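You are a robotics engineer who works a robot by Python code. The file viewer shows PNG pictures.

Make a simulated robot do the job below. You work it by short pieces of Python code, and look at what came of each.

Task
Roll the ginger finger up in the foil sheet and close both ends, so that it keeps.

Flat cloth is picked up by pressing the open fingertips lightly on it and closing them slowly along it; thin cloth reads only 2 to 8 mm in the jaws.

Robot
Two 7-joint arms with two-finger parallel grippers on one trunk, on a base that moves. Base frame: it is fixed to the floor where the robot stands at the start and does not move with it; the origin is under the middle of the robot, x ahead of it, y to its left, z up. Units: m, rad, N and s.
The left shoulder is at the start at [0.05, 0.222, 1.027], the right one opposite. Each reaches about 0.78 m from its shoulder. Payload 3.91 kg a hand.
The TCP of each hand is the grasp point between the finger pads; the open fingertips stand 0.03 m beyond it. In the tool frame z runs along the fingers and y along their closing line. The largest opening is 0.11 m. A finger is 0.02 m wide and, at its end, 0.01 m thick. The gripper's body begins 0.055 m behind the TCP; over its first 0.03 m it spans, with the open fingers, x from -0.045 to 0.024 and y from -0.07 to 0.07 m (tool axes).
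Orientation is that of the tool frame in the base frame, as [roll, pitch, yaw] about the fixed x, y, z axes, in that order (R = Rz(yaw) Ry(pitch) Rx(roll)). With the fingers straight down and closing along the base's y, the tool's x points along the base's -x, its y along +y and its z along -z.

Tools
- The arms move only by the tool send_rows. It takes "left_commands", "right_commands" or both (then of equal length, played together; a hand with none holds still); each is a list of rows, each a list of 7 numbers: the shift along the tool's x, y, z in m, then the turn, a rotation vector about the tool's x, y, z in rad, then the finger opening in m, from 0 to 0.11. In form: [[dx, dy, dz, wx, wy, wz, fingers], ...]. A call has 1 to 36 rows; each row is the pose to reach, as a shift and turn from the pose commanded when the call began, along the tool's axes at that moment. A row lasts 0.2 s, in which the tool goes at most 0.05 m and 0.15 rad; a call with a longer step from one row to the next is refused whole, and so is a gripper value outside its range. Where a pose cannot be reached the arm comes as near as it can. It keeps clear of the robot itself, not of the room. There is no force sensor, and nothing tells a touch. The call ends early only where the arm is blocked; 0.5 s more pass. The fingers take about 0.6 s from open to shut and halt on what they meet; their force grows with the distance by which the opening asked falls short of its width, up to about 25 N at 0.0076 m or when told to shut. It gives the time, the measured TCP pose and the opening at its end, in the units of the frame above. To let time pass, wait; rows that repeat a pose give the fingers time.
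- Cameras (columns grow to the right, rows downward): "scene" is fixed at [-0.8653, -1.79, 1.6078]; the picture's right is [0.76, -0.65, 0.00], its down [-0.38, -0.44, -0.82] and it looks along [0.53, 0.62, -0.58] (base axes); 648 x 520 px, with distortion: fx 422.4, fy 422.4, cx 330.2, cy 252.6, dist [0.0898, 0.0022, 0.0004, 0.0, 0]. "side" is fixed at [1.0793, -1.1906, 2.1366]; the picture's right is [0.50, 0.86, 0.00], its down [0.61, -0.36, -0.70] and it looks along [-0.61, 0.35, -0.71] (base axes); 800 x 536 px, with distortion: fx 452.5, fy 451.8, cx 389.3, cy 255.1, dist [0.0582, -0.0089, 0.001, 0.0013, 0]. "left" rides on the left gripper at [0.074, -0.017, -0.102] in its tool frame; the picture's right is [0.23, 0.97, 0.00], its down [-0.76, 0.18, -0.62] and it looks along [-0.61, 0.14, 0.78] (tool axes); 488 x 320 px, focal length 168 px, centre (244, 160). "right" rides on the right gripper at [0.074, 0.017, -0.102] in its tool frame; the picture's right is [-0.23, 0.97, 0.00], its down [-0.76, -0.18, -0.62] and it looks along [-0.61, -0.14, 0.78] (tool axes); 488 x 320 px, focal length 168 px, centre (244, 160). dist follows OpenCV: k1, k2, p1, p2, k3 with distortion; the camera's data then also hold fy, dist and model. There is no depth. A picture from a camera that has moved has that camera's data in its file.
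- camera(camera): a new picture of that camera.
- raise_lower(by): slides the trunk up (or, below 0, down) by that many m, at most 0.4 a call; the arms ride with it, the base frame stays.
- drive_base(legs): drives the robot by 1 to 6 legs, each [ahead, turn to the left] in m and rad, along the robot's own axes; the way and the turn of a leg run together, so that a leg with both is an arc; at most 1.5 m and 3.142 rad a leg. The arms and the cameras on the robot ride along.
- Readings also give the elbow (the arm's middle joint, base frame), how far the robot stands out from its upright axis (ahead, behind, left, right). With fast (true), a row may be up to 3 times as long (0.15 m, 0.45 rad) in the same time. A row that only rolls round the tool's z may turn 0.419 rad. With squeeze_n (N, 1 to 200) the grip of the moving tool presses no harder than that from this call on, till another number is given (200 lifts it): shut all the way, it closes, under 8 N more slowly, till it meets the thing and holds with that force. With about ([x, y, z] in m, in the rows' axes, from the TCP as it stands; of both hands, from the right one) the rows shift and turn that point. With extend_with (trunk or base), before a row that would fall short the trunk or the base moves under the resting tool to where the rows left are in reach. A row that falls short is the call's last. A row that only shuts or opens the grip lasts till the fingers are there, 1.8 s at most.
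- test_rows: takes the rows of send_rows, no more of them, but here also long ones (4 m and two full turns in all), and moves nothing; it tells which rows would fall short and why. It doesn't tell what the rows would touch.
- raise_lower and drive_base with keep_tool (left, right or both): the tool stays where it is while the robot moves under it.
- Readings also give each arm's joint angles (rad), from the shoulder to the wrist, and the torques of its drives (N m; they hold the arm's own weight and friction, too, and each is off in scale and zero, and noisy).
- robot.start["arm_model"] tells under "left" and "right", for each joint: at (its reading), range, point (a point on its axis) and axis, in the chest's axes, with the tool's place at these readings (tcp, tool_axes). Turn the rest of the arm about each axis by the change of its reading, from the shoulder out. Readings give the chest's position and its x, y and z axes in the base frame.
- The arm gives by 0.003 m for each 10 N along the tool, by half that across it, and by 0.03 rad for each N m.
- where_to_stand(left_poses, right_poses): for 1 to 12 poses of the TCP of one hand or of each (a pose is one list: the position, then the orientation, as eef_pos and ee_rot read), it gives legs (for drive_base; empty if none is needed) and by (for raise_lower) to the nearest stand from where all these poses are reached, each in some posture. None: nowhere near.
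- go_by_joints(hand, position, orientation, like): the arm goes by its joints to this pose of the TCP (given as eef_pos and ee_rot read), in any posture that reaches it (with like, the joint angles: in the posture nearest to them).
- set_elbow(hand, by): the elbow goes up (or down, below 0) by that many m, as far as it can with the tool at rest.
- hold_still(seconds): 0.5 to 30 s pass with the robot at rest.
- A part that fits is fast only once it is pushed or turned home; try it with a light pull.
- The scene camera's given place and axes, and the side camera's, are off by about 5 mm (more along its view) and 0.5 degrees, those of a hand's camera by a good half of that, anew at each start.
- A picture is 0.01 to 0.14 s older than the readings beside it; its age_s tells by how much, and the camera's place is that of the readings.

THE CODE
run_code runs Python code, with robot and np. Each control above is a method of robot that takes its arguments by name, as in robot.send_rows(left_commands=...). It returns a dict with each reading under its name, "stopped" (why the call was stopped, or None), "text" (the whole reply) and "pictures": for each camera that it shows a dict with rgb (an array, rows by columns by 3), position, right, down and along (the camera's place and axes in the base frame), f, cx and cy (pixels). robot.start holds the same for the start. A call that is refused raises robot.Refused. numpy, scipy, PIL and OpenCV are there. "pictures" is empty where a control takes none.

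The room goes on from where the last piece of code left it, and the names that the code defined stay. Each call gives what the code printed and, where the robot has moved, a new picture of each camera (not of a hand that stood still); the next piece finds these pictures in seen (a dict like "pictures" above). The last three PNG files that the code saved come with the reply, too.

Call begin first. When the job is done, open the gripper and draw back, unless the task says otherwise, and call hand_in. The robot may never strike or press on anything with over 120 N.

Request:
begin()

```text
The code runs in /workdir/runs/start0.
clock: 0.0
left_eef_pos: [0.3875, 0.2675, 1.1968]
left_ee_rot: [-3.141, -0.001, -3.141]
left_width: 0.1099
left_joint angles: [-0.342, 2.56, 0.819, 1.265, -0.703, 1.958, -2.674]
left_joint torques: [5.74, 3.54, 4.53, -2.78, -0.03, 0.06, -0.21]
left_elbow: [0.148, 0.3738, 1.2652]
right_eef_pos: [0.4003, -0.0563, 1.1555]
right_ee_rot: [3.141, -0.001, 3.139]
right_width: 0.1098
right_joint angles: [2.258, 0.265, -1.48, 1.23, -0.988, 2.011, -2.011]
right_joint torques: [9.9, 1.06, 3.58, -1.15, -0.09, -0.12, -0.08]
right_elbow: [0.2756, -0.2808, 1.2129]
trunk travel left (down, up): [-0.269, 0.214]
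robot x, y, heading: [-0.0005, 0.0004, 0.001]
stands out: [0.445, 0.293, 0.447, 0.346]
chest position: [-0.0011, 0.0, 1.0262]
chest axes: [[1.0, 0.0, 0.0], [0.0, 1.0, 0.0], [0.0, 0.0, 1.0]]
at 0 s; pictures: scene, right, left, side
```

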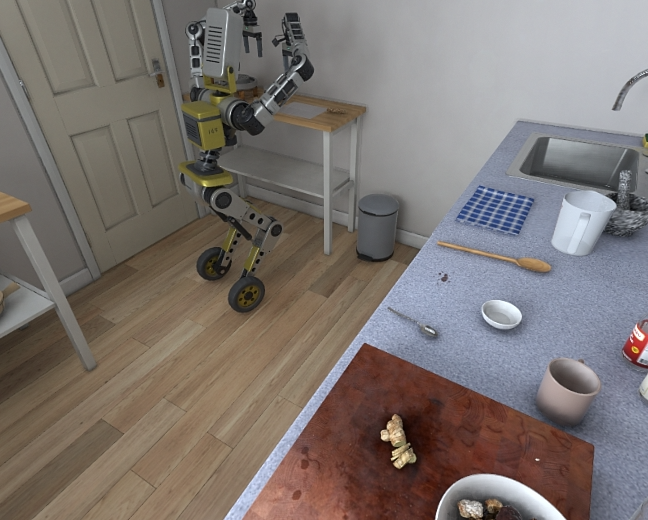

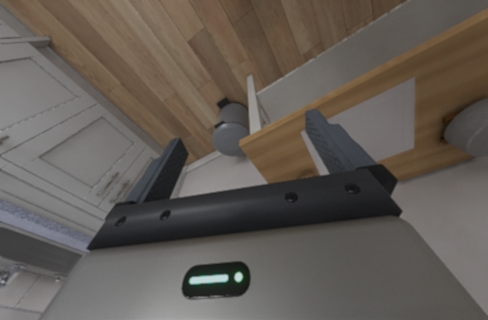

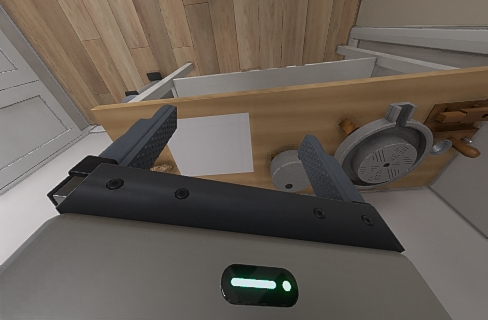

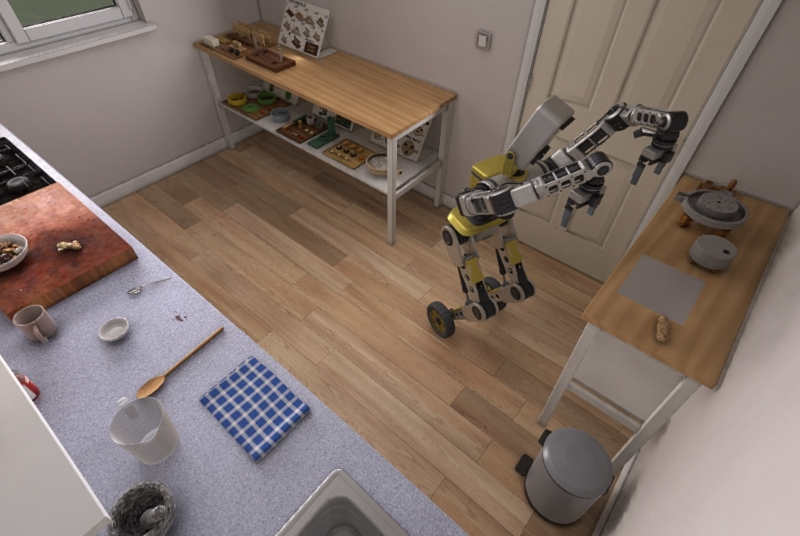

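```python
from PIL import Image
import json
S=robot.start
print(S.keys())
for k,v in S['pictures'].items():
    print(k,{a:(b if a!='rgb' else b.shape) for a,b in v.items()})
def up(p,box,s,name):
    im=Image.fromarray(p['rgb']).crop(box); im=im.resize((im.width*s,im.height*s),Image.BICUBIC); im.save(name)
up(S['pictures']['side'],(560,150,800,410),4,'a.png')
up(S['pictures']['scene'],(200,40,400,180),5,'b.png')
up(S['pictures']['left'],(0,0,488,320),2,'c.png')
print(S['arm_model'])
```

```text
dict_keys(['stopped', 'text', 'clock', 'left_eef_pos', 'left_ee_rot', 'left_width', 'left_joint angles', 'left_joint torques', 'left_elbow', 'right_eef_pos', 'right_ee_rot', 'right_width', 'right_joint angles', 'right_joint torques', 'right_elbow', 'trunk travel left (down, up)', 'robot x, y, heading', 'stands out', 'chest position', 'chest axes', 'pictures', 'arm_model'])
scene {'position': array([-0.8653, -1.79  ,  1.6078]), 'right': array([ 0.7571, -0.6533,  0.    ]), 'down': array([-0.3766, -0.4364, -0.8171]), 'along': array([ 0.5338,  0.6186, -0.5765]), 'f': 422.4, 'cx': 330.2, 'cy': 252.6, 'fy': 422.4, 'dist': array([0.0898, 0.0022, 0.0004, 0.    , 0.    ]), 'model': 'radial', 'age_s': 0.089, 'rgb': (520, 648, 3)}
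right {'position': array([ 0.3266, -0.0392,  1.2581]), 'right': array([0.2278, 0.9737, 0.0013]), 'down': array([ 0.7608, -0.1788,  0.624 ]), 'along': array([ 0.6077, -0.1412, -0.7815]), 'f': 168.2, 'cx': 244.0, 'cy': 160.0, 'age_s': 0.087, 'rgb': (320, 488, 3)}
left {'position': array([0.3135, 0.2512, 1.2996]), 'right': array([-0.2289,  0.9735, -0.0011]), 'down': array([0.7613, 0.1798, 0.623 ]), 'along': array([ 0.6067,  0.1417, -0.7822]), 'f': 168.2, 'cx': 244.0, 'cy': 160.0, 'age_s': 0.077, 'rgb': (320, 488, 3)}
side {'position': array([ 1.0793, -1.1906,  2.1366]), 'right': array([0.5023, 0.8647, 0.    ]), 'down': array([ 0.6133, -0.3563, -0.7049]), 'along': array([-0.6095,  0.3541, -0.7093]), 'f': 452.5, 'cx': 389.3, 'cy': 255.1, 'fy': 451.8, 'dist': array([ 0.0582, -0.0089,  0.001 ,  0.0013,  0.    ]), 'model': 'radial', 'age_s': 0.097, 'rgb': (536, 800, 3)}
{'left': {'at': [-0.34243, 2.55987, 0.81891, 1.26536, -0.70337, 1.95878, -2.67437], 'range': [[-1.15192, 2.96706], [-0.40143, 2.56563], [-2.56563, 2.56563], [0.03491, 2.51327], [-2.86234, 2.86234], [-2.00713, 2.00713], [-3.00197, 3.00197]], 'point': [[0.05, 0.1578, 0.0], [0.05, 0.2222, 0.0], [0.0751, 0.2713, 0.0703], [0.1491, 0.3735, 0.2372], [0.2259, 0.3493, 0.2862], [0.3878, 0.2676, 0.3603], [0.3878, 0.2676, 0.3053]], 'axis': [[0.0, -1.0, 0.0], [0.9419, 0.0, -0.3358], [-0.2806, -0.5494, -0.787], [0.562, 0.5707, -0.5988], [-0.8265, 0.4169, -0.3784], [0.4504, 0.8928, -0.0001], [0.0, 0.0001, 1.0]], 'slides': [False, False, False, False, False, False, False], 'tcp': [0.3878, 0.2676, 0.1703], 'tool_axes': [[-1.0, 0.0, 0.0], [0.0, 1.0, -0.0001], [0.0, -0.0001, -1.0]]}, 'right': {'at': [2.25758, 0.26616, -1.48004, 1.23011, -0.98803, 2.00992, -2.01027], 'range': [[-1.15192, 2.96706], [-0.40143, 2.56563], [-2.56563, 2.56563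], [0.03491, 2.51327], [-2.86234, 2.86234], [-2.00713, 2.00713], [-3.00197, 3.00197]], 'point': [[0.05, -0.1578, 0.0], [0.05, -0.2222, 0.0], [0.1166, -0.2457, 0.0546], [0.2749, -0.2813, 0.1868], [0.3236, -0.2173, 0.2361], [0.3992, -0.0571, 0.3197], [0.3992, -0.057, 0.2647]], 'axis': [[0.0, -1.0, 0.0], [0.6341, 0.0, -0.7733], [0.7461, -0.263, 0.6118], [-0.6499, -0.0874, 0.755], [0.3859, 0.8178, 0.4269], [-0.9043, 0.4268, 0.0], [0.0009, 0.0017, -1.0]], 'slides': [False, False, False, False, False, False, False], 'tcp': [0.3993, -0.0568, 0.1297], 'tool_axes': [[-1.0, 0.0014, -0.0009], [0.0014, 1.0, 0.0017], [0.0009, 0.0017, -1.0]]}}
at 0 s; pictures: a.png, b.png, c.png
```

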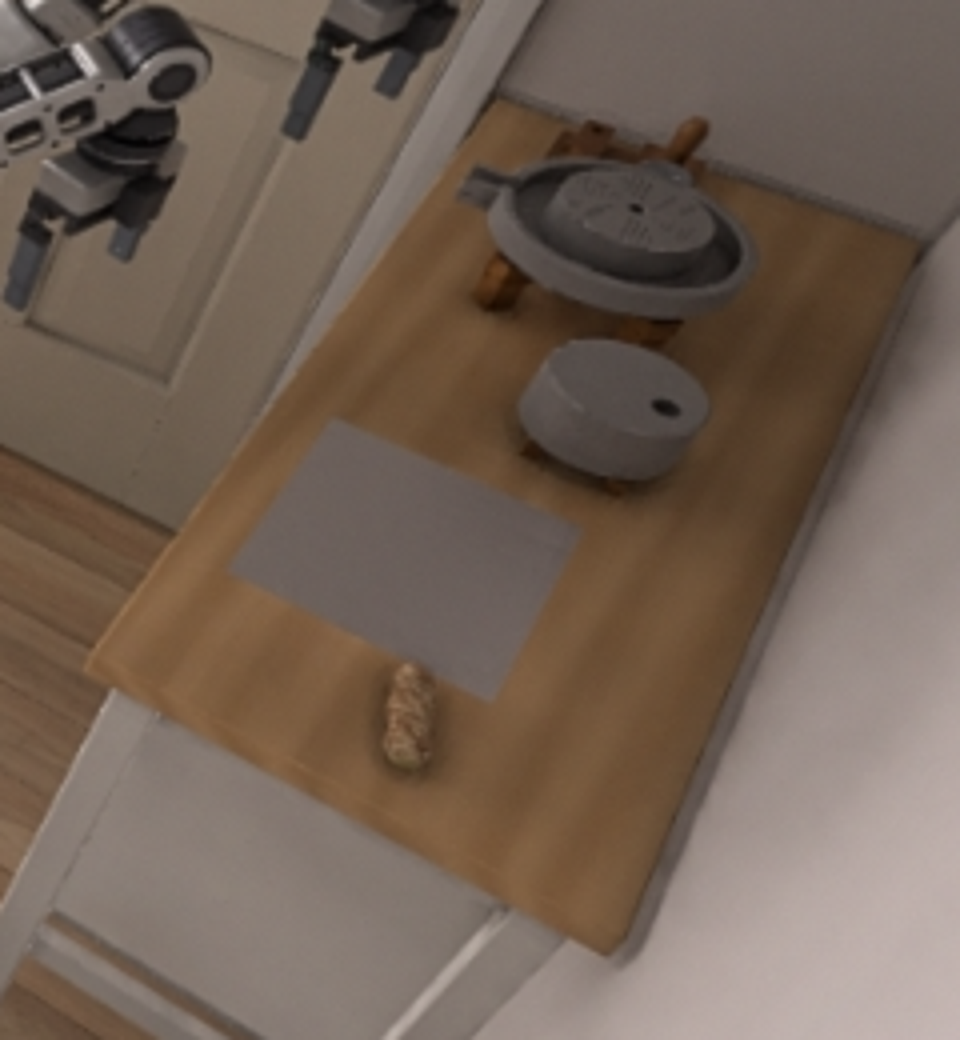

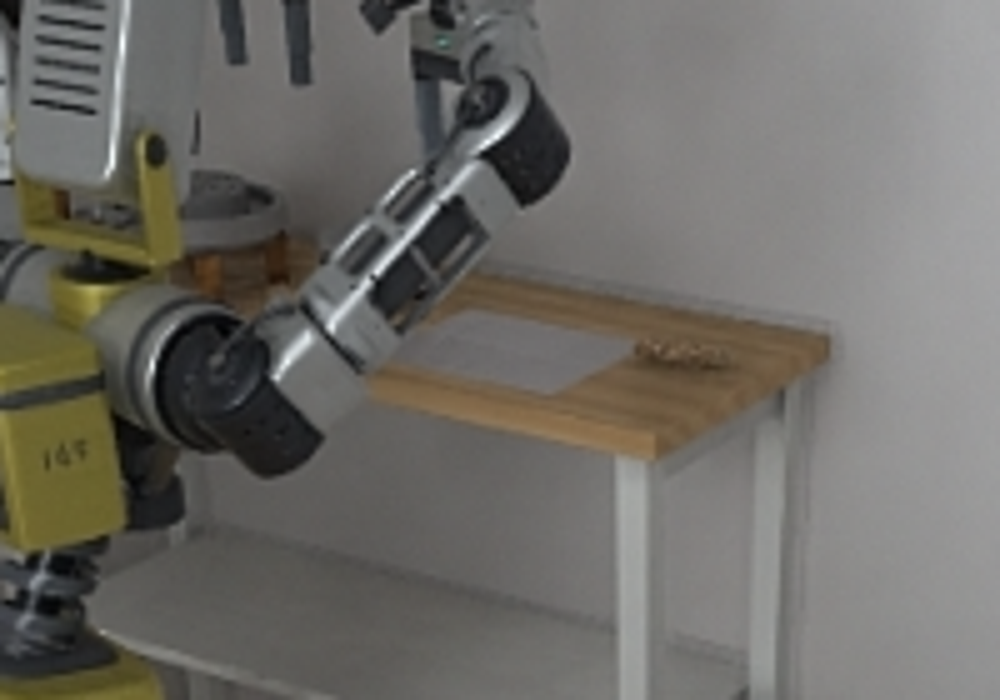

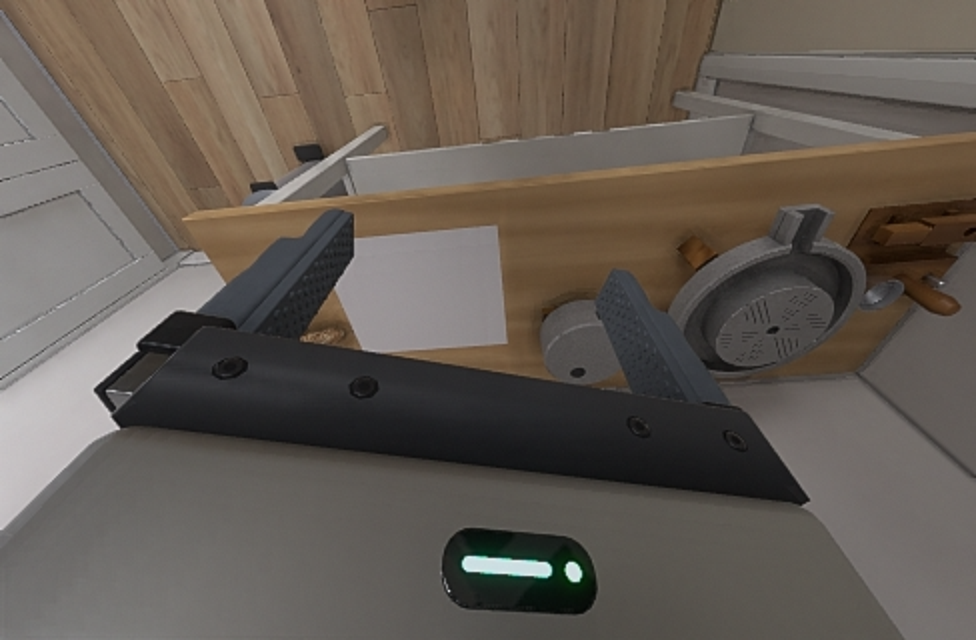

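```python
import cv2
from scipy.spatial.transform import Rotation as Rot
def KD(p):
    K=np.array([[p['f'],0,p['cx']],[0,p.get('fy',p['f']),p['cy']],[0,0,1.]])
    D=np.array(p.get('dist',np.zeros(5)),float)
    return K,D
def CR(p): return np.array([p['right'],p['down'],p['along']],float)
def ray(p,uv):
    K,D=KD(p)
    x=cv2.undistortPoints(np.array([[uv]],float),K,D)[0,0]
    d=CR(p).T@np.array([x[0],x[1],1.]); return np.array(p['position'],float),d/np.linalg.norm(d)
def onz(p,uv,z):
    o,d=ray(p,uv); return o+d*(z-o[2])/d[2]
def proj(p,P):
    K,D=KD(p); P=np.atleast_2d(np.array(P,float))
    c=(P-p['position'])@CR(p).T
    return cv2.projectPoints(c,np.zeros(3),np.zeros(3),K,D)[0][:,0]
def tri(*obs):
    A=np.zeros((3,3));b=np.zeros(3);rs=[]
    for p,uv in obs:
        o,d=ray(p,uv);M=np.eye(3)-np.outer(d,d);A+=M;b+=M@o;rs.append((o,M))
    X=np.linalg.solve(A,b)
    return X.round(4),[round(float(np.linalg.norm(M@(X-o))),4) for o,M in rs]
P=S['pictures']
sd=lambda x,y:(560+x/4-.4,150+y/4-.4)
sc=lambda x,y:(200+x/5-.4,40+y/5-.4)
lf=lambda x,y:(x/2-.25,y/2-.25)
print('near-left',tri((P['side'],sd(333,418)),(P['left'],lf(497,226))))
print('far-left',tri((P['side'],sd(584,527)),(P['left'],lf(507,344)),(P['scene'],sc(470,309))))
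print('near-right',tri((P['side'],sd(230,570)),(P['scene'],sc(548,394))))
print('far-right',tri((P['side'],sd(494,701)),(P['scene'],sc(645,340))))
print('table nr corner',tri((P['side'],sd(86,662)),(P['scene'],sc(657,434)),(P['left'],lf(186,215))))
print('table fr corner',tri((P['side'],sd(620,940)),(P['scene'],sc(830,335))))
print('ginger',tri((P['side'],sd(408,715)),(P['scene'],sc(685,353))))
```

```text
near-left (array([0.4829, 0.3001, 0.8707]), [0.0047, 0.0047])
far-left (array([0.6909, 0.3672, 0.8672]), [0.0073, 0.0054, 0.0102])
near-right (array([0.5671, 0.0513, 0.8675]), [0.0055, 0.0055])
far-right (array([0.7709, 0.1241, 0.8679]), [0.0037, 0.0037])
table nr corner (array([ 0.5759, -0.1174,  0.8557]), [0.0072, 0.0076, 0.0075])
table fr corner (array([0.9552, 0.0069, 0.865 ]), [0.0056, 0.0056])
ginger (array([0.751 , 0.0349, 0.8799]), [0.007, 0.007])
at 0 s; pictures: none, as the robot has not moved
```

```python
r=robot.raise_lower(by=0.10); print(r['stopped'])
r=robot.drive_base(legs=[[0,0.311],[0.14,0]]); print(r['text'])
```

```text
None
clock: 4.4
left_eef_pos: [0.4189, 0.4172, 1.297]
left_ee_rot: [-3.141, 0.001, -2.83]
left_width: 0.1099
left_joint angles: [-0.346, 2.562, 0.824, 1.255, -0.705, 1.965, -2.677]
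left_joint torques: [5.64, 3.81, 4.66, -3.05, 0.03, 0.22, -0.23]
left_elbow: [0.1583, 0.443, 1.3631]
right_eef_pos: [0.5284, 0.1103, 1.2555]
right_ee_rot: [3.139, 0.0, -2.832]
right_width: 0.1098
right_joint angles: [2.257, 0.264, -1.473, 1.223, -0.993, 2.018, -2.011]
right_joint torques: [10.0, 0.96, 3.54, -1.29, -0.06, -0.06, -0.11]
right_elbow: [0.4765, -0.1385, 1.3109]
trunk travel left (down, up): [-0.367, 0.116]
robot x, y, heading: [0.1299, 0.0424, 0.308]
stands out: [0.445, 0.293, 0.446, 0.346]
chest position: [0.1311, 0.0426, 1.1252]
chest axes: [[0.9523, 0.3052, -0.0005], [-0.3052, 0.9523, 0.0], [0.0005, 0.0002, 1.0]]
at 4 s; pictures: scene, right, left, side
```

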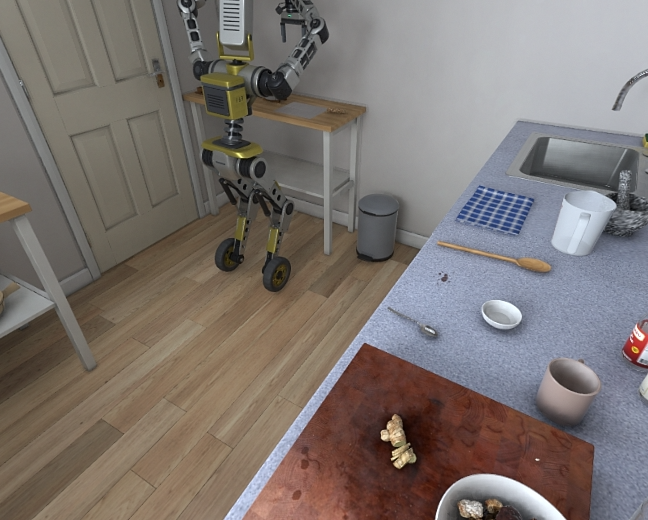

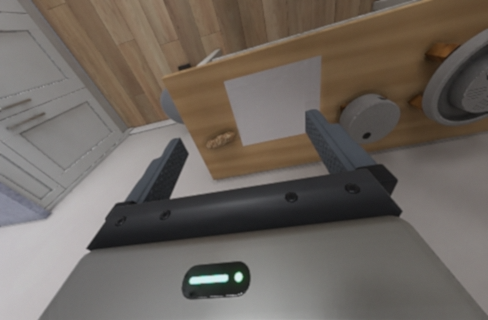

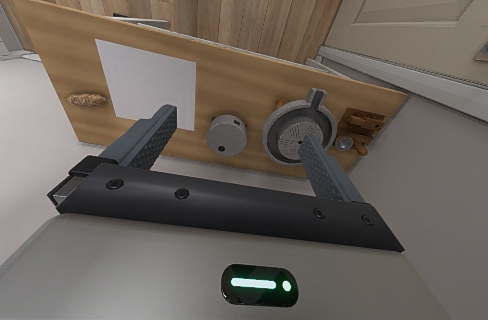

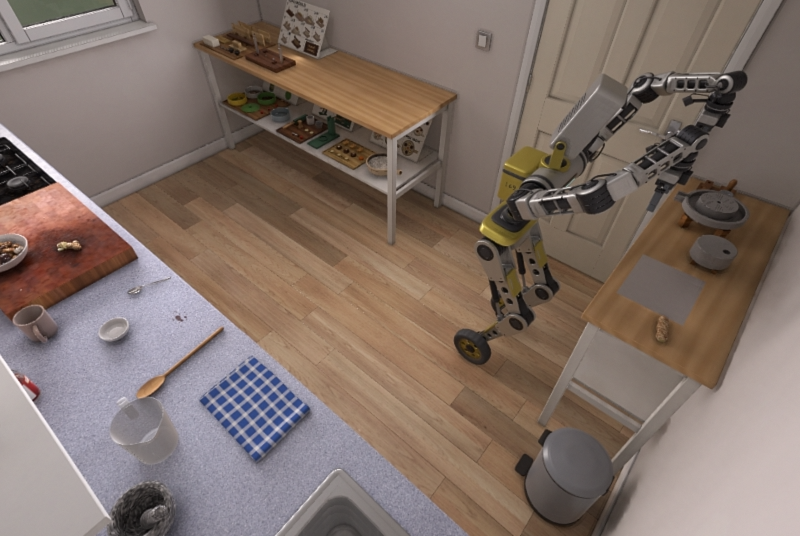

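```python
TH=0.311
RT=Rot.from_euler('z',TH).as_matrix()
def toT(p): return np.array(p,float)@RT
def toB(p): return np.array(p,float)@RT.T
R0=np.diag([-1.,1,-1])
def rz(a): return Rot.from_euler('z',a,degrees=True).as_matrix()
def ry(a): return Rot.from_euler('y',a,degrees=True).as_matrix()
def rx(a): return Rot.from_euler('x',a,degrees=True).as_matrix()
last=r
def meas(h,r=None):
    r=r or last
    return toT(r[h+'_eef_pos']), RT.T@Rot.from_euler('xyz',r[h+'_ee_rot']).as_matrix()
CMD={}
def sync(h=None):
    for k in ([h] if h else ['left','right']):
        p,R=meas(k); w=CMD[k][2] if k in CMD else 0.11
        CMD[k]=[p,R,w]
sync()
def camT(p):
    q=dict(p)
    for k in ['position','right','down','along']: q[k]=toT(p[k])
    return q
def pic(c): return camT(robot.camera(camera=c)['pictures'][c])
def status(r=None):
    r=r or last
    for h in ['left','right']:
        p,R=meas(h,r)
        e=Rot.from_matrix(R@CMD[h][1].T).as_rotvec()
        print(h,'p',p.round(4),'err',((p-CMD[h][0])*1000).round(1),'rerr',e.round(3),'w',r[h+'_width'],'z',R[:,2].round(2),'y',R[:,1].round(2),'q',np.round(r[h+'_joint angles'],2),'elb',toT(r[h+'_elbow']).round(2))
    if r['stopped']: print('STOPPED',r['stopped'])
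def interp(a,b,n):
    out=[]; rv=Rot.from_matrix(a[1].T@b[1]).as_rotvec()
    for i in range(1,n+1):
        t=i/n
        out.append([a[0]+(b[0]-a[0])*t, a[1]@Rot.from_rotvec(rv*t).as_matrix(), a[2]+(b[2]-a[2])*t])
    return out
def nsteps(a,b,v,w):
    return max(1,int(np.ceil(max(np.linalg.norm(b[0]-a[0])/v, np.linalg.norm(Rot.from_matrix(a[1].T@b[1]).as_rotvec())/w)-1e-6)))
def rows_of(c,seq):
    return [list(map(float,np.r_[c[1].T@(p-c[0]), Rot.from_matrix(c[1].T@R).as_rotvec(), np.clip(w,0,0.11)])) for p,R,w in seq]
def play(L=None,Rr=None,**kw):
    global last
    seqs={h:s for h,s in (('left',L),('right',Rr)) if s}
    n=max(len(s) for s in seqs.values())
    for h in seqs: seqs[h]=seqs[h]+[seqs[h][-1]]*(n-len(seqs[h]))
    for i in range(0,n,36):
        args={h+'_commands':rows_of(CMD[h],s[i:i+36]) for h,s in seqs.items()}
        last=robot.send_rows(**args,**kw)
        for h,s in seqs.items(): CMD[h]=list(s[i:i+36][-1])
        if last['stopped'] or 'short' in last['text'].split('clock')[0]:
            print('!!',last['stopped'],last['text'][:400]); 
            for h in seqs: sync(h)
            return False
    return True
def tgt(c,p=None,R=None,w=None,d=None):
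    return [np.array(p,float) if p is not None else c[0]+(np.array(d,float) if d is not None else 0), R if R is not None else c[1], w if w is not None else c[2]]
def path(h,ways,v=0.03,wr=0.12):
    c=CMD[h];seq=[]
    for k in ways:
        k=dict(k); n=k.pop('n',None); vv=k.pop('v',v)
        t=tgt(c,**k); seq+=interp(c,t,max(n or 1,nsteps(c,t,vv,wr))); c=t
    return seq
def mv(h,*ways,v=0.03,wr=0.12,**kw):
    s=path(h,ways,v,wr)
    return play(**{('L' if h=='left' else 'Rr'):s},**kw)
def test(h,*ways):
    c=CMD[h];seq=[]
    for k in ways:
        c=tgt(c,**k);seq.append(c)
    t=robot.test_rows(**{h+'_commands':rows_of(CMD[h],seq)})
    print(t['text'][:600])
def save(p,name,box=None,s=3,gain=1.0):
    im=Image.fromarray(np.clip(p['rgb']*float(gain),0,255).astype(np.uint8))
    if box: im=im.crop(box)
    im.resize((int(im.width*s),int(im.height*s)),Image.BICUBIC).save(name)
def ortho(p,z,u0=0.48,u1=0.84,v0=-0.3,v1=0.2,res=0.0005,gain=1.3,grid=True):
    us=np.arange(u1,u0,-res);vs=np.arange(v1,v0,-res)
    U,V=np.meshgrid(us,vs,indexing='ij')
    X=np.stack([U,V,np.full_like(U,z)],-1).reshape(-1,3)
    c=(X-p['position'])@CR(p).T
    K,D=KD(p); x=c[:,0]/c[:,2];y=c[:,1]/c[:,2];r2=x*x+y*y
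    k=1+D[0]*r2+D[1]*r2*r2
    xd=x*k+2*D[2]*x*y+D[3]*(r2+2*x*x); yd=y*k+D[2]*(r2+2*y*y)+2*D[3]*x*y
    mx=(K[0,0]*xd+K[0,2]); my=(K[1,1]*yd+K[1,2]); mx[c[:,2]<=0]=-9
    im=cv2.remap(p['rgb'],mx.reshape(U.shape).astype(np.float32),my.reshape(U.shape).astype(np.float32),cv2.INTER_CUBIC)
    im=np.clip(im*gain,0,255).astype(np.uint8)
    if grid:
        ov=im.copy()
        for u in np.arange(np.ceil(u0/.05)*.05,u1,.05):
            y=int(round((u1-u)/res));cv2.line(ov,(0,y),(im.shape[1],y),(0,255,255),1);cv2.putText(im,'%.2f'%u,(2,y-2),0,.45,(255,255,0),1);cv2.putText(ov,'%.2f'%u,(2,y-2),0,.45,(255,255,0),1)
        for v in np.arange(np.ceil(v0/.05)*.05,v1,.05):
            x=int(round((v1-v)/res));cv2.line(ov,(x,0),(x,im.shape[0]),(0,255,255),1);cv2.putText(im,'%.2f'%v,(x+2,12),0,.45,(255,255,0),1);cv2.putText(ov,'%.2f'%v,(x+2,12),0,.45,(255,255,0),1)
        im=cv2.addWeighted(im,.7,ov,.3,0)
    return im
def sv(im,name): Image.fromarray(im).save(name)
status()
A={k:camT(v) for k,v in seen.items()}
sv(ortho(A['left'],0.866),'a.png');sv(ortho(A['right'],0.866),'b.png');sv(ortho(A['side'],0.866),'c.png')
```

```text
left p [0.5265 0.269  1.297 ] err [0. 0. 0.] rerr [0. 0. 0.] w 0.1099 z [ 0. -0. -1.] y [-0.  1. -0.] q [-0.35  2.56  0.82  1.25 -0.7   1.96 -2.68] elb [0.29 0.37 1.36]
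right p [ 0.5368 -0.0567  1.2555] err [0. 0. 0.] rerr [0. 0. 0.] w 0.1098 z [ 0.  0. -1.] y [0. 1. 0.] q [ 2.26  0.26 -1.47  1.22 -0.99  2.02 -2.01] elb [ 0.41 -0.28  1.31]
at 4 s; pictures: a.png, b.png, c.png
```

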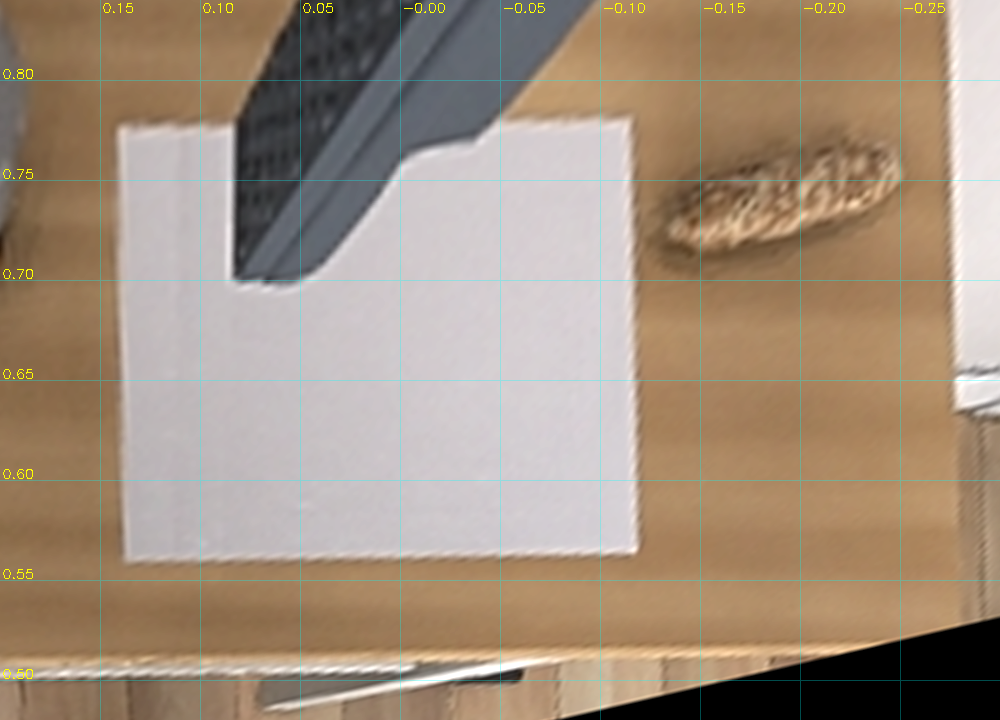

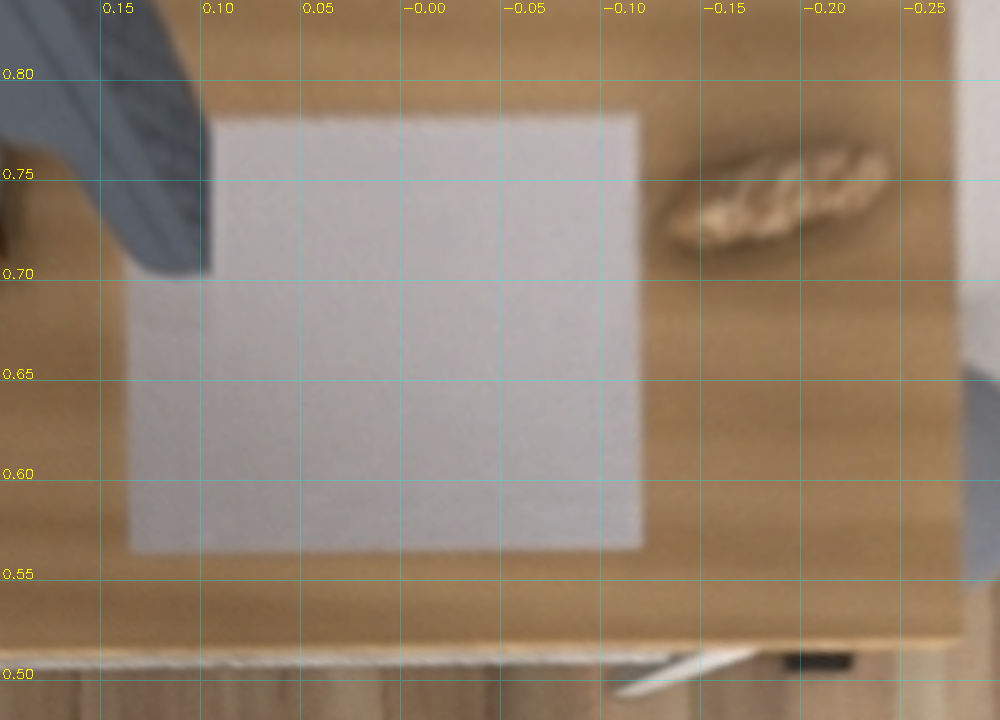

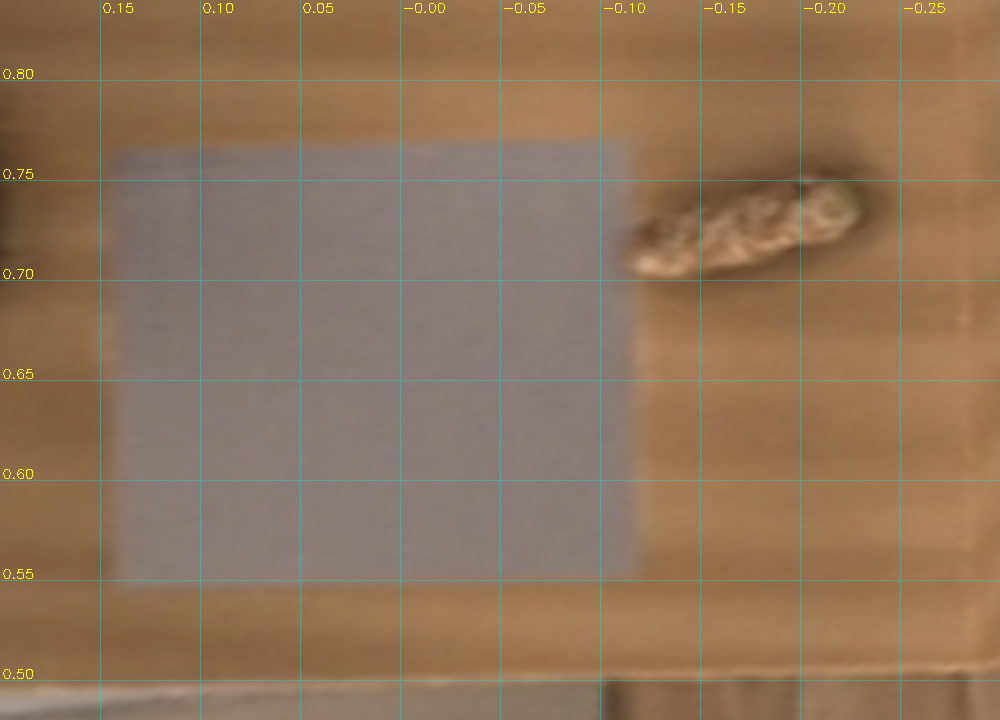

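```python
last=robot.drive_base(legs=[[0.07,0]]); sync(); print(last['robot x, y, heading'],last['stopped'])
for a in (90,-90):
    test('right',dict(p=[0.66,-0.15,1.1],R=rz(a)@R0),dict(p=[0.735,-0.183,0.9],R=rz(a+14)@R0))
mv('right',dict(p=[0.70,-0.18,1.02],R=R0),v=0.04)
status()
p=pic('right'); save(p,'a.png',s=2.5,gain=1.2); sv(ortho(p,0.88,0.66,0.82,-0.28,-0.08,0.00025),'b.png')
```

```text
[0.1972, 0.0655, 0.313] None
right hand would fall short: row 1, 2 (row 1: joint 6, 7 at its end (1 is at the shoulder); short by 0.068 m and 0.576 rad; another posture of the arm reaches the last pose; with extend_with the robot looks for a place from which the rows are in reach)
every row is in reach
left p [0.5962 0.2667 1.297 ] err [-0.2  0.1  0.2] rerr [0. 0. 0.] w 0.1099 z [ 0. -0. -1.] y [-0.  1. -0.] q [-0.35  2.57  0.82  1.25 -0.7   1.97 -2.68] elb [0.36 0.37 1.36]
right p [ 0.7006 -0.1809  1.0208] err [ 0.6 -0.9  0.8] rerr [ 0.003 -0.    -0.001] w 0.1098 z [ 0.  0. -1.] y [0. 1. 0.] q [ 1.92  0.63 -1.81  1.51 -1.28  1.56 -2.3 ] elb [ 0.49 -0.38  1.21]
at 8 s; pictures: scene, right, left, side, a.png, b.png
```

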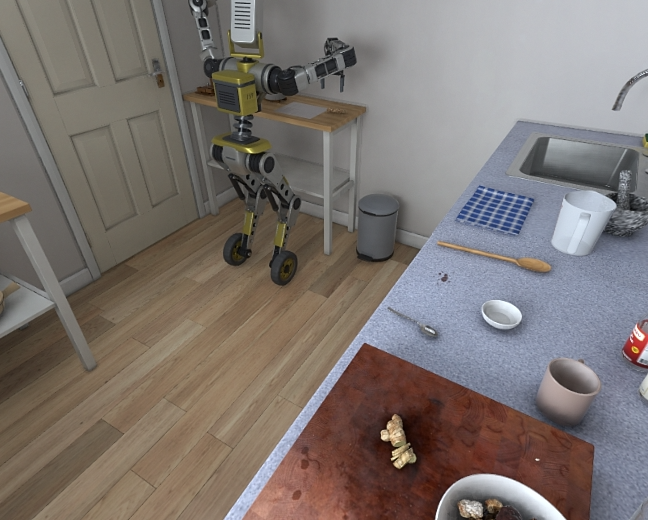

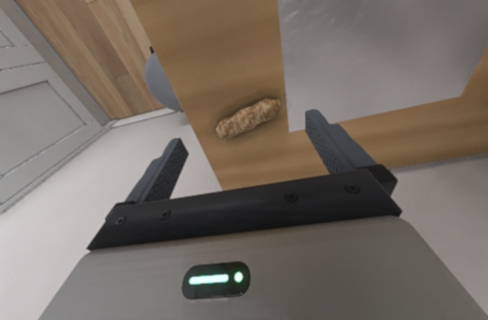

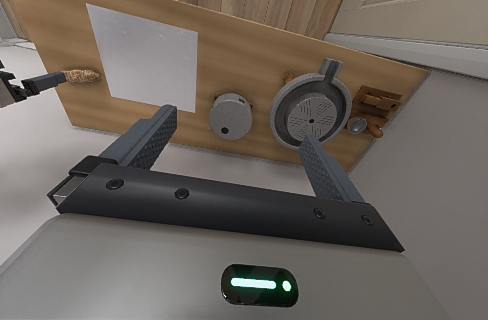

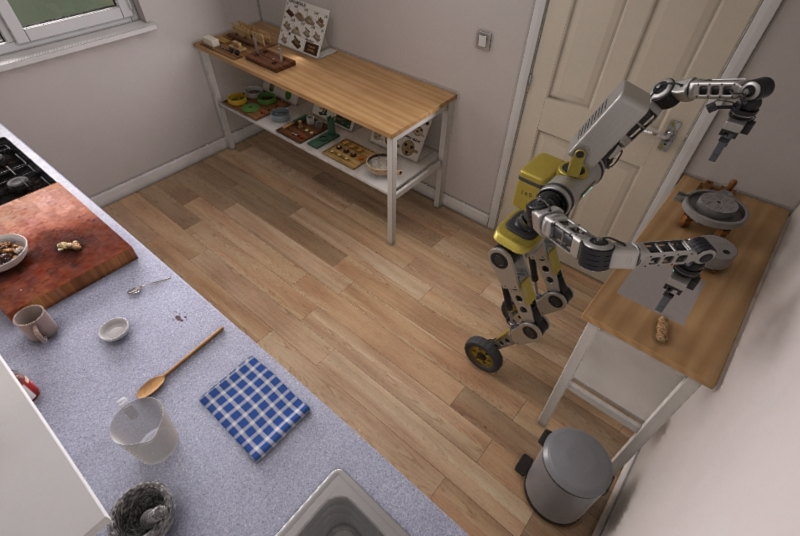

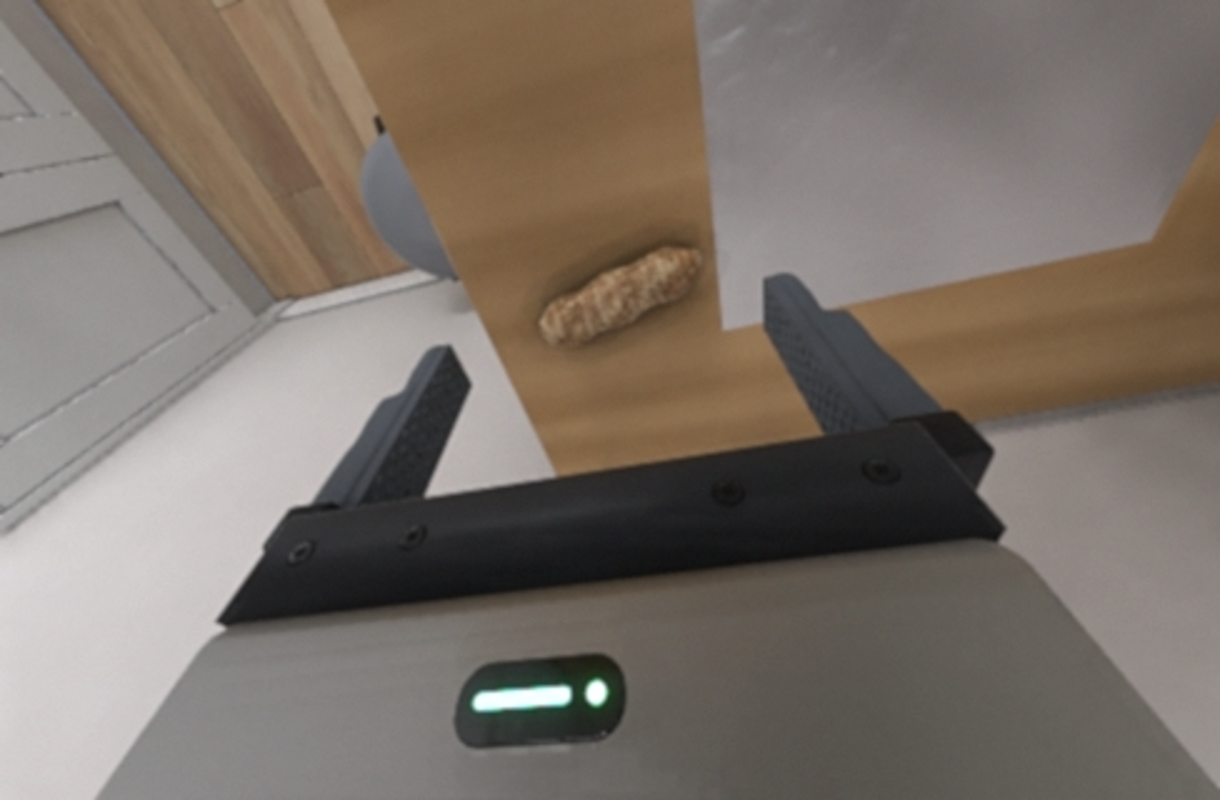

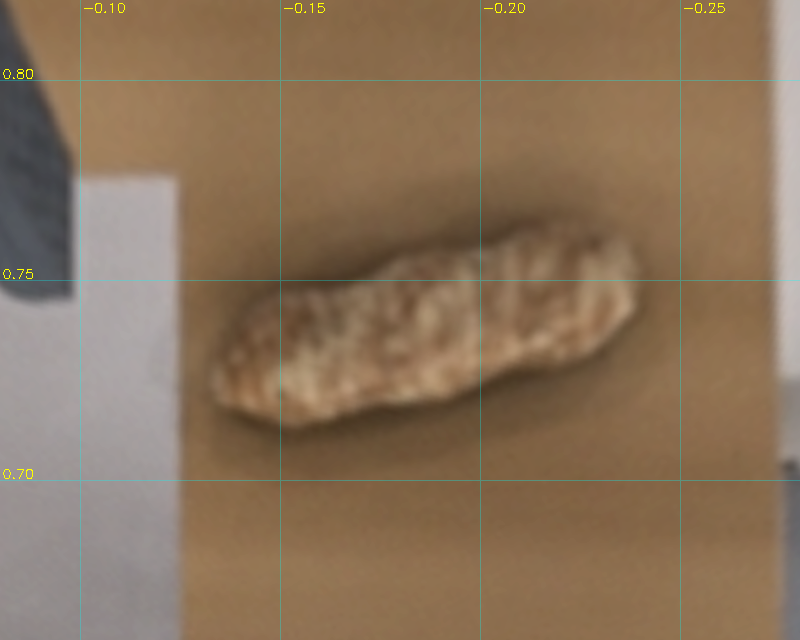

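```python
AM=S['arm_model']
def fk(h,q,full=False):
    m=AM[h];R=np.eye(3);t=np.zeros(3);pts=[];axs=[]
    for i in range(7):
        a=np.array(m['axis'][i]);a=a/np.linalg.norm(a);p=np.array(m['point'][i])
        pts.append(R@p+t);axs.append(R@a)
        Ri=Rot.from_rotvec(a*(q[i]-m['at'][i])).as_matrix()
        t=R@(p-Ri@p)+t;R=R@Ri
    out=(R@np.array(m['tcp'])+t,R@np.array(m['tool_axes']).T)
    return out+(np.array(pts),np.array(axs)) if full else out
def chest(): return toT(last['chest position']), RT.T@np.array(last['chest axes']).T
cp,cR=chest();p,R=fk('right',last['right_joint angles']);print(cp,cp+cR@p,(cR@R).round(2))
mv('right',dict(p=[0.63,-0.2,0.96],R=rz(-90)@R0,w=0.0),dict(p=[0.63,-0.2,0.912]),v=0.03)
status()
for i in range(22):
    mv('right',dict(d=[0,0,-0.0015]))
    p,R=meas('right');print(round(CMD['right'][0][2],4),p.round(4),round((p-CMD['right'][0])[2]*1000,1),last['right_joint torques'])
    if (p-CMD['right'][0])[2]>0.0018: break
mv('right',dict(d=[0,0,0.03]))
```

```text
[ 2.06641198e-01 -5.61372128e-04  1.12310000e+00] [ 0.70016623 -0.18168187  1.01925098] [[-1.  0. -0.]
 [ 0.  1.  0.]
 [ 0.  0. -1.]]
left p [0.5964 0.2667 1.2969] err [0.  0.  0.1] rerr [0. 0. 0.] w 0.1099 z [ 0. -0. -1.] y [-0.  1. -0.] q [-0.35  2.57  0.82  1.25 -0.7   1.97 -2.68] elb [0.36 0.37 1.36]
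right p [ 0.6299 -0.1995  0.9129] err [-0.1  0.5  0.9] rerr [-0.    -0.001 -0.005] w 0.0 z [ 0. -0. -1.] y [ 1. -0.  0.] q [ 1.87  0.81 -2.02  1.89 -1.44  1.29 -0.55] elb [ 0.47 -0.42  1.18]
0.9105 [ 0.6301 -0.2007  0.9112] 0.7 [9.96, -1.74, 4.71, 0.31, -0.17, -0.2, -0.07]
0.909 [ 0.6298 -0.1996  0.9103] 1.3 [9.8, -1.81, 4.79, 0.46, -0.2, -0.2, -0.06]
0.9075 [ 0.6308 -0.2012  0.9086] 1.1 [9.73, -1.8, 4.89, 0.21, -0.13, -0.18, -0.07]
0.906 [ 0.6311 -0.2005  0.9067] 0.7 [9.9, -1.73, 4.43, 0.29, -0.19, -0.22, -0.06]
0.9045 [ 0.6302 -0.201   0.9052] 0.7 [9.76, -1.84, 4.82, 0.69, -0.16, -0.21, -0.08]
0.903 [ 0.6297 -0.2017  0.9032] 0.2 [10.07, -0.78, 4.83, 0.79, -0.18, -0.21, -0.07]
0.9015 [ 0.6295 -0.2003  0.9035] 2.0 [10.01, -0.8, 4.73, 0.81, -0.18, -0.22, -0.06]
at 16 s; pictures: scene, right, side
```

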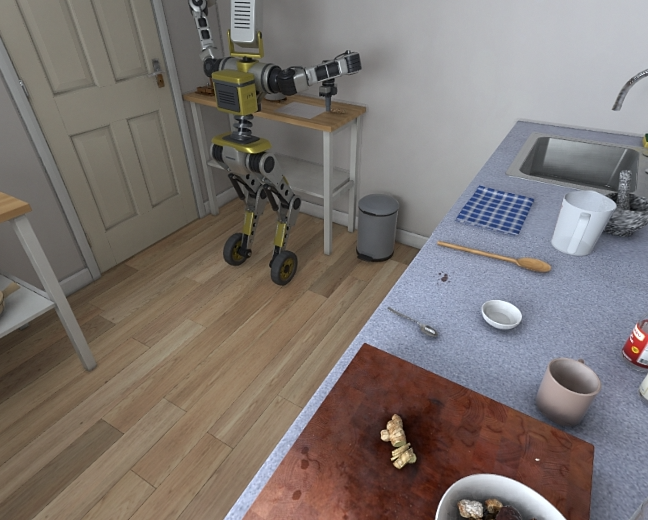

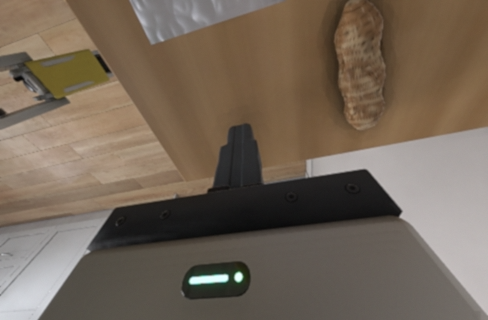

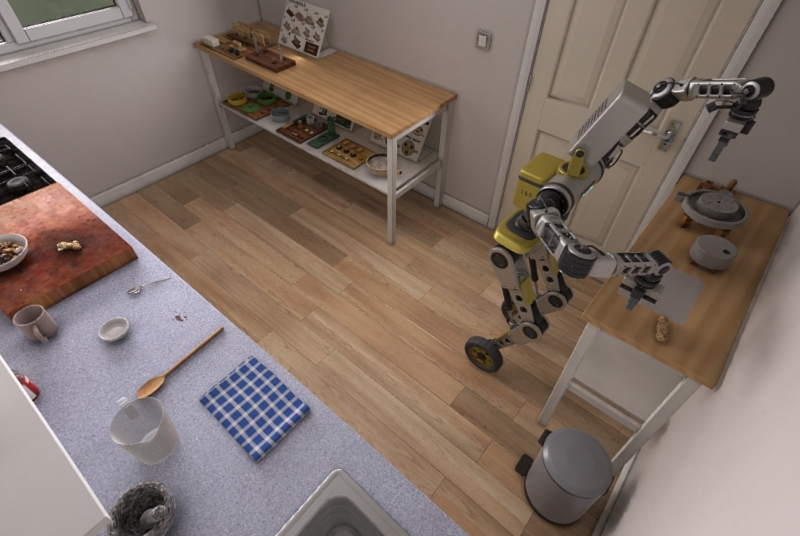

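```python
mv('right',dict(p=[0.63,-0.2,0.905]))
for i in range(14):
    mv('right',dict(d=[0,0,-0.0015],n=2))
    p,R=meas('right');cp,cR=chest();pf=cp+cR@fk('right',last['right_joint angles'])[0]
    print(round(CMD['right'][0][2],4),p.round(4),round((p-CMD['right'][0])[2]*1000,1),pf.round(4),last['right_joint torques'])
    if (p-CMD['right'][0])[2]>0.0035: break
mv('right',dict(d=[0,0,0.03]))
```

```text
0.9035 [ 0.6293 -0.2007  0.9041] 0.6 [ 0.6287 -0.2008  0.9046] [9.99, -1.13, 4.79, 0.26, -0.16, -0.2, -0.09]
0.902 [ 0.6302 -0.2011  0.9029] 0.9 [ 0.6295 -0.2002  0.9032] [9.88, -1.87, 4.87, 0.46, -0.16, -0.21, -0.11]
0.9005 [ 0.6308 -0.2012  0.9009] 0.4 [ 0.6296 -0.2001  0.9019] [9.73, -1.88, 4.93, 0.5, -0.21, -0.22, -0.07]
0.899 [ 0.632  -0.2008  0.8993] 0.3 [ 0.6298 -0.2007  0.8999] [9.9, -1.7, 4.71, 0.41, -0.15, -0.2, -0.06]
0.8975 [ 0.6303 -0.2007  0.8976] 0.1 [ 0.6299 -0.2002  0.8987] [9.77, -1.73, 4.69, 0.67, -0.19, -0.2, -0.05]
0.896 [ 0.6299 -0.2001  0.8962] 0.2 [ 0.63   -0.2005  0.8974] [9.86, -1.82, 4.82, 0.48, -0.14, -0.19, -0.08]
0.8945 [ 0.631  -0.201   0.8956] 1.1 [ 0.6303 -0.2002  0.8956] [9.92, -1.64, 4.84, 0.51, -0.12, -0.17, -0.07]
0.893 [ 0.6303 -0.2     0.8938] 0.8 [ 0.6295 -0.2005  0.8936] [9.93, -1.77, 4.73, 0.58, -0.18, -0.23, -0.08]
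0.8915 [ 0.6304 -0.2009  0.891 ] -0.5 [ 0.63   -0.2002  0.8922] [9.83, -1.62, 4.82, 0.67, -0.14, -0.18, -0.08]
0.89 [ 0.6292 -0.1999  0.8918] 1.8 [ 0.6293 -0.2005  0.8908] [9.82, -0.66, 4.7, 1.07, -0.17, -0.18, -0.07]
0.8885 [ 0.6305 -0.2001  0.8898] 1.3 [ 0.6288 -0.2004  0.8902] [9.75, -1.56, 4.45, 0.47, -0.09, -0.13, -0.08]
0.887 [ 0.6304 -0.2001  0.8898] 2.8 [ 0.6297 -0.2015  0.889 ] [8.62, -1.65, 3.94, 0.75, -0.09, -0.28, -0.09]
0.8855 [ 0.6304 -0.2001  0.8898] 4.3 [ 0.6302 -0.2014  0.8894] [6.81, -2.18, 2.94, 0.74, -0.34, -0.68, -0.08]
at 25 s; pictures: scene, right, side
```

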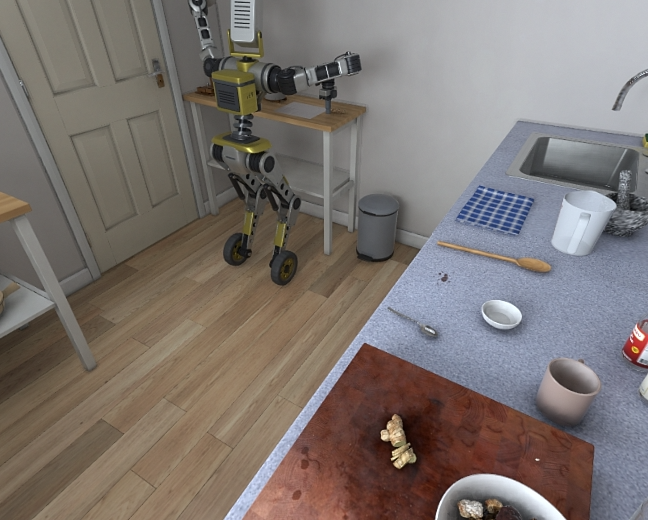

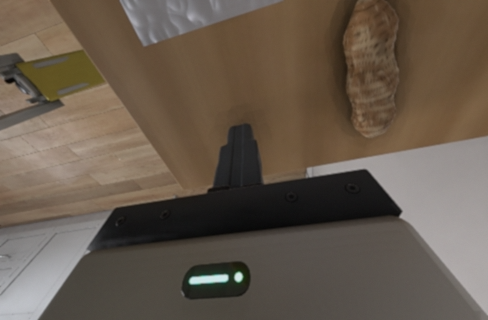

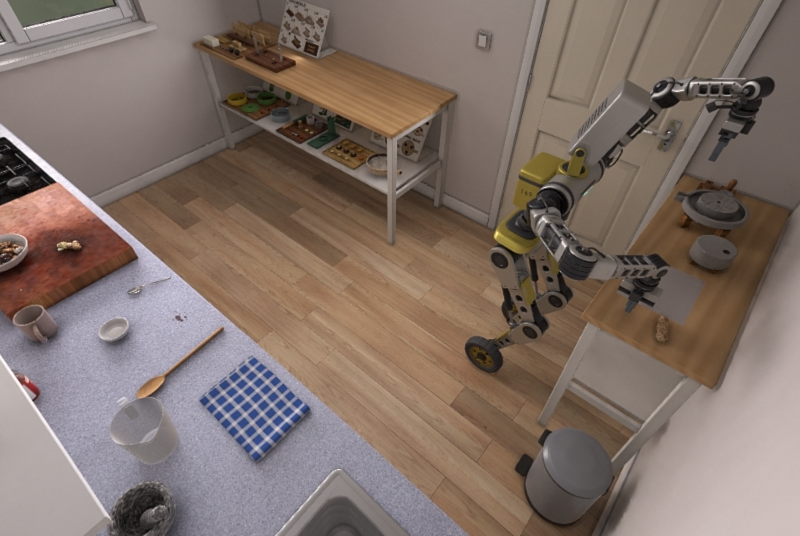

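```python
ZT=0.860
from scipy.optimize import least_squares
def ik(h,p,R,q0,ch=None,reg=0.003):
    cp,cR=ch or chest()
    pl=cR.T@(np.array(p)-cp);Rl=cR.T@R
    rg=np.array(AM[h]['range']);lo=rg[:,0]+0.03;hi=rg[:,1]-0.03
    q0=np.clip(q0,lo+1e-3,hi-1e-3)
    def f(q):
        a,b=fk(h,q)
        return np.r_[(a-pl)*3,Rot.from_matrix(b@Rl.T).as_rotvec(),reg*(q-q0)]
    s=least_squares(f,q0,bounds=(lo,hi))
    e=f(s.x);pts=fk(h,s.x,True)[2]
    return s.x,np.linalg.norm(e[:3])/3,np.linalg.norm(e[3:6]),cp+cR@pts[3]
CAM={'left':np.array([0.074,-0.017,-0.102]),'right':np.array([0.074,0.017,-0.102])}
def lookpose(h,target,az,el,dist,off=17,roll=0):
    # line of sight: azimuth az (deg from +u toward +v), el deg below horizontal; camera on top
    a=np.radians(az);e=np.radians(el);ez=np.radians(el-off)
    d=np.array([np.cos(a)*np.cos(e),np.sin(a)*np.cos(e),-np.sin(e)])
    z=np.array([np.cos(a)*np.cos(ez),np.sin(a)*np.cos(ez),-np.sin(ez)])
    x=np.array([np.cos(a)*np.sin(ez),np.sin(a)*np.sin(ez),np.cos(ez)])
    R=np.stack([x,np.cross(z,x),z],1)
    R=Rot.from_rotvec(d*np.radians(roll)).as_matrix()@R
    c=np.array(target)-dist*d
    return c-R@CAM[h],R
def goj(h,p,R,like=None):
    global last
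    kw={} if like is None else dict(like=list(map(float,like)))
    last=robot.go_by_joints(hand=h,position=list(map(float,toB(p))),orientation=list(map(float,Rot.from_matrix(RT@R).as_euler('xyz'))),**kw)
    CMD[h][0]=np.array(p,float);CMD[h][1]=R
    if last['stopped']: print(last['stopped']);sync(h)
for az,el,dist,roll in [(-90,35,.33,0),(-90,45,.33,0),(-75,35,.33,0),(-90,25,.3,0)]:
    p,R=lookpose('left',[0.56,0.01,0.88],az,el,dist,roll=roll)
    for q0 in ([1.0,0.7,1.0,1.6,1.3,1.0,0.55],[0.3,0.7,0,1.6,0,0.5,0]):
        q,e1,e2,el_=ik('left',p,R,q0);print(az,el,p.round(3),q.round(2),round(e1,4),round(e2,3),el_.round(2))
```

```text
-90 35 [0.543 0.206 0.967] [-0.02  0.97  0.05  2.02 -0.95  1.34 -1.19] 0.0 0.0 [0.27 0.47 0.96]
-90 35 [0.543 0.206 0.967] [-0.02  1.09 -0.03  2.02 -0.86  1.24 -1.27] 0.0 0.0 [0.27 0.49 0.99]
-90 45 [0.543 0.188 1.   ] [ 0.19  1.08 -0.06  2.13 -1.03  1.3  -0.96] 0.0 0.0 [0.3  0.48 0.99]
-90 45 [0.543 0.188 1.   ] [ 0.22  1.2  -0.16  2.13 -0.94  1.19 -1.03] 0.0 0.0 [0.3  0.5  1.02]
-75 35 [0.493 0.195 0.967] [-0.43  0.72  0.45  2.36 -1.19  1.25 -0.98] 0.0 0.0 [0.18 0.43 0.92]
-75 35 [0.493 0.195 0.967] [-0.52  0.85  0.45  2.36 -1.11  1.11 -1.05] 0.0 0.0 [0.18 0.45 0.95]
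-90 25 [0.543 0.191 0.919] [-0.08  0.84 -0.04  1.9  -0.91  1.32 -1.41] 0.0 0.0 [0.26 0.44 0.93]
-90 25 [0.543 0.191 0.919] [-0.06  0.93 -0.12  1.9  -0.83  1.25 -1.48] 0.0 0.0 [0.27 0.46 0.95]
at 25 s; pictures: none, as the robot has not moved
```

```python
PT={k:camT(v) for k,v in P.items()}
print('spout',tri((PT['side'],sd(468,180)),(PT['left'],lf(805,207))))
print('mill centre',tri((PT['side'],sd(636,208)),(PT['left'],lf(773,329))))
print('stone hole',tri((PT['side'],sd(666,407)),(PT['left'],lf(578,372))))
print('stone hole',tri((PT['side'],sd(666,407)),(A['left'],(221,149)),(A['right'],(366,134))))
print('mill centre',tri((PT['side'],sd(636,208)),(A['left'],(301,142))))
print('handle',tri((PT['side'],sd(697,125)),(PT['left'],lf(950,307))))
sv(ortho(A['left'],0.93,0.45,0.95,0.1,0.8,0.001),'a.png')
```

```text
spout (array([0.5225, 0.4511, 0.9639]), [0.001, 0.001])
mill centre (array([0.6592, 0.4603, 0.9932]), [0.001, 0.001])
stone hole (array([0.7657, 0.2481, 0.9469]), [0.0004, 0.0004])
stone hole (array([0.7701, 0.2435, 0.9494]), [0.0049, 0.0062, 0.0061])
mill centre (array([0.6625, 0.4633, 0.9956]), [0.0039, 0.0039])
handle (array([0.6626, 0.6856, 0.9697]), [0.0023, 0.0023])
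at 25 s; pictures: a.png
```

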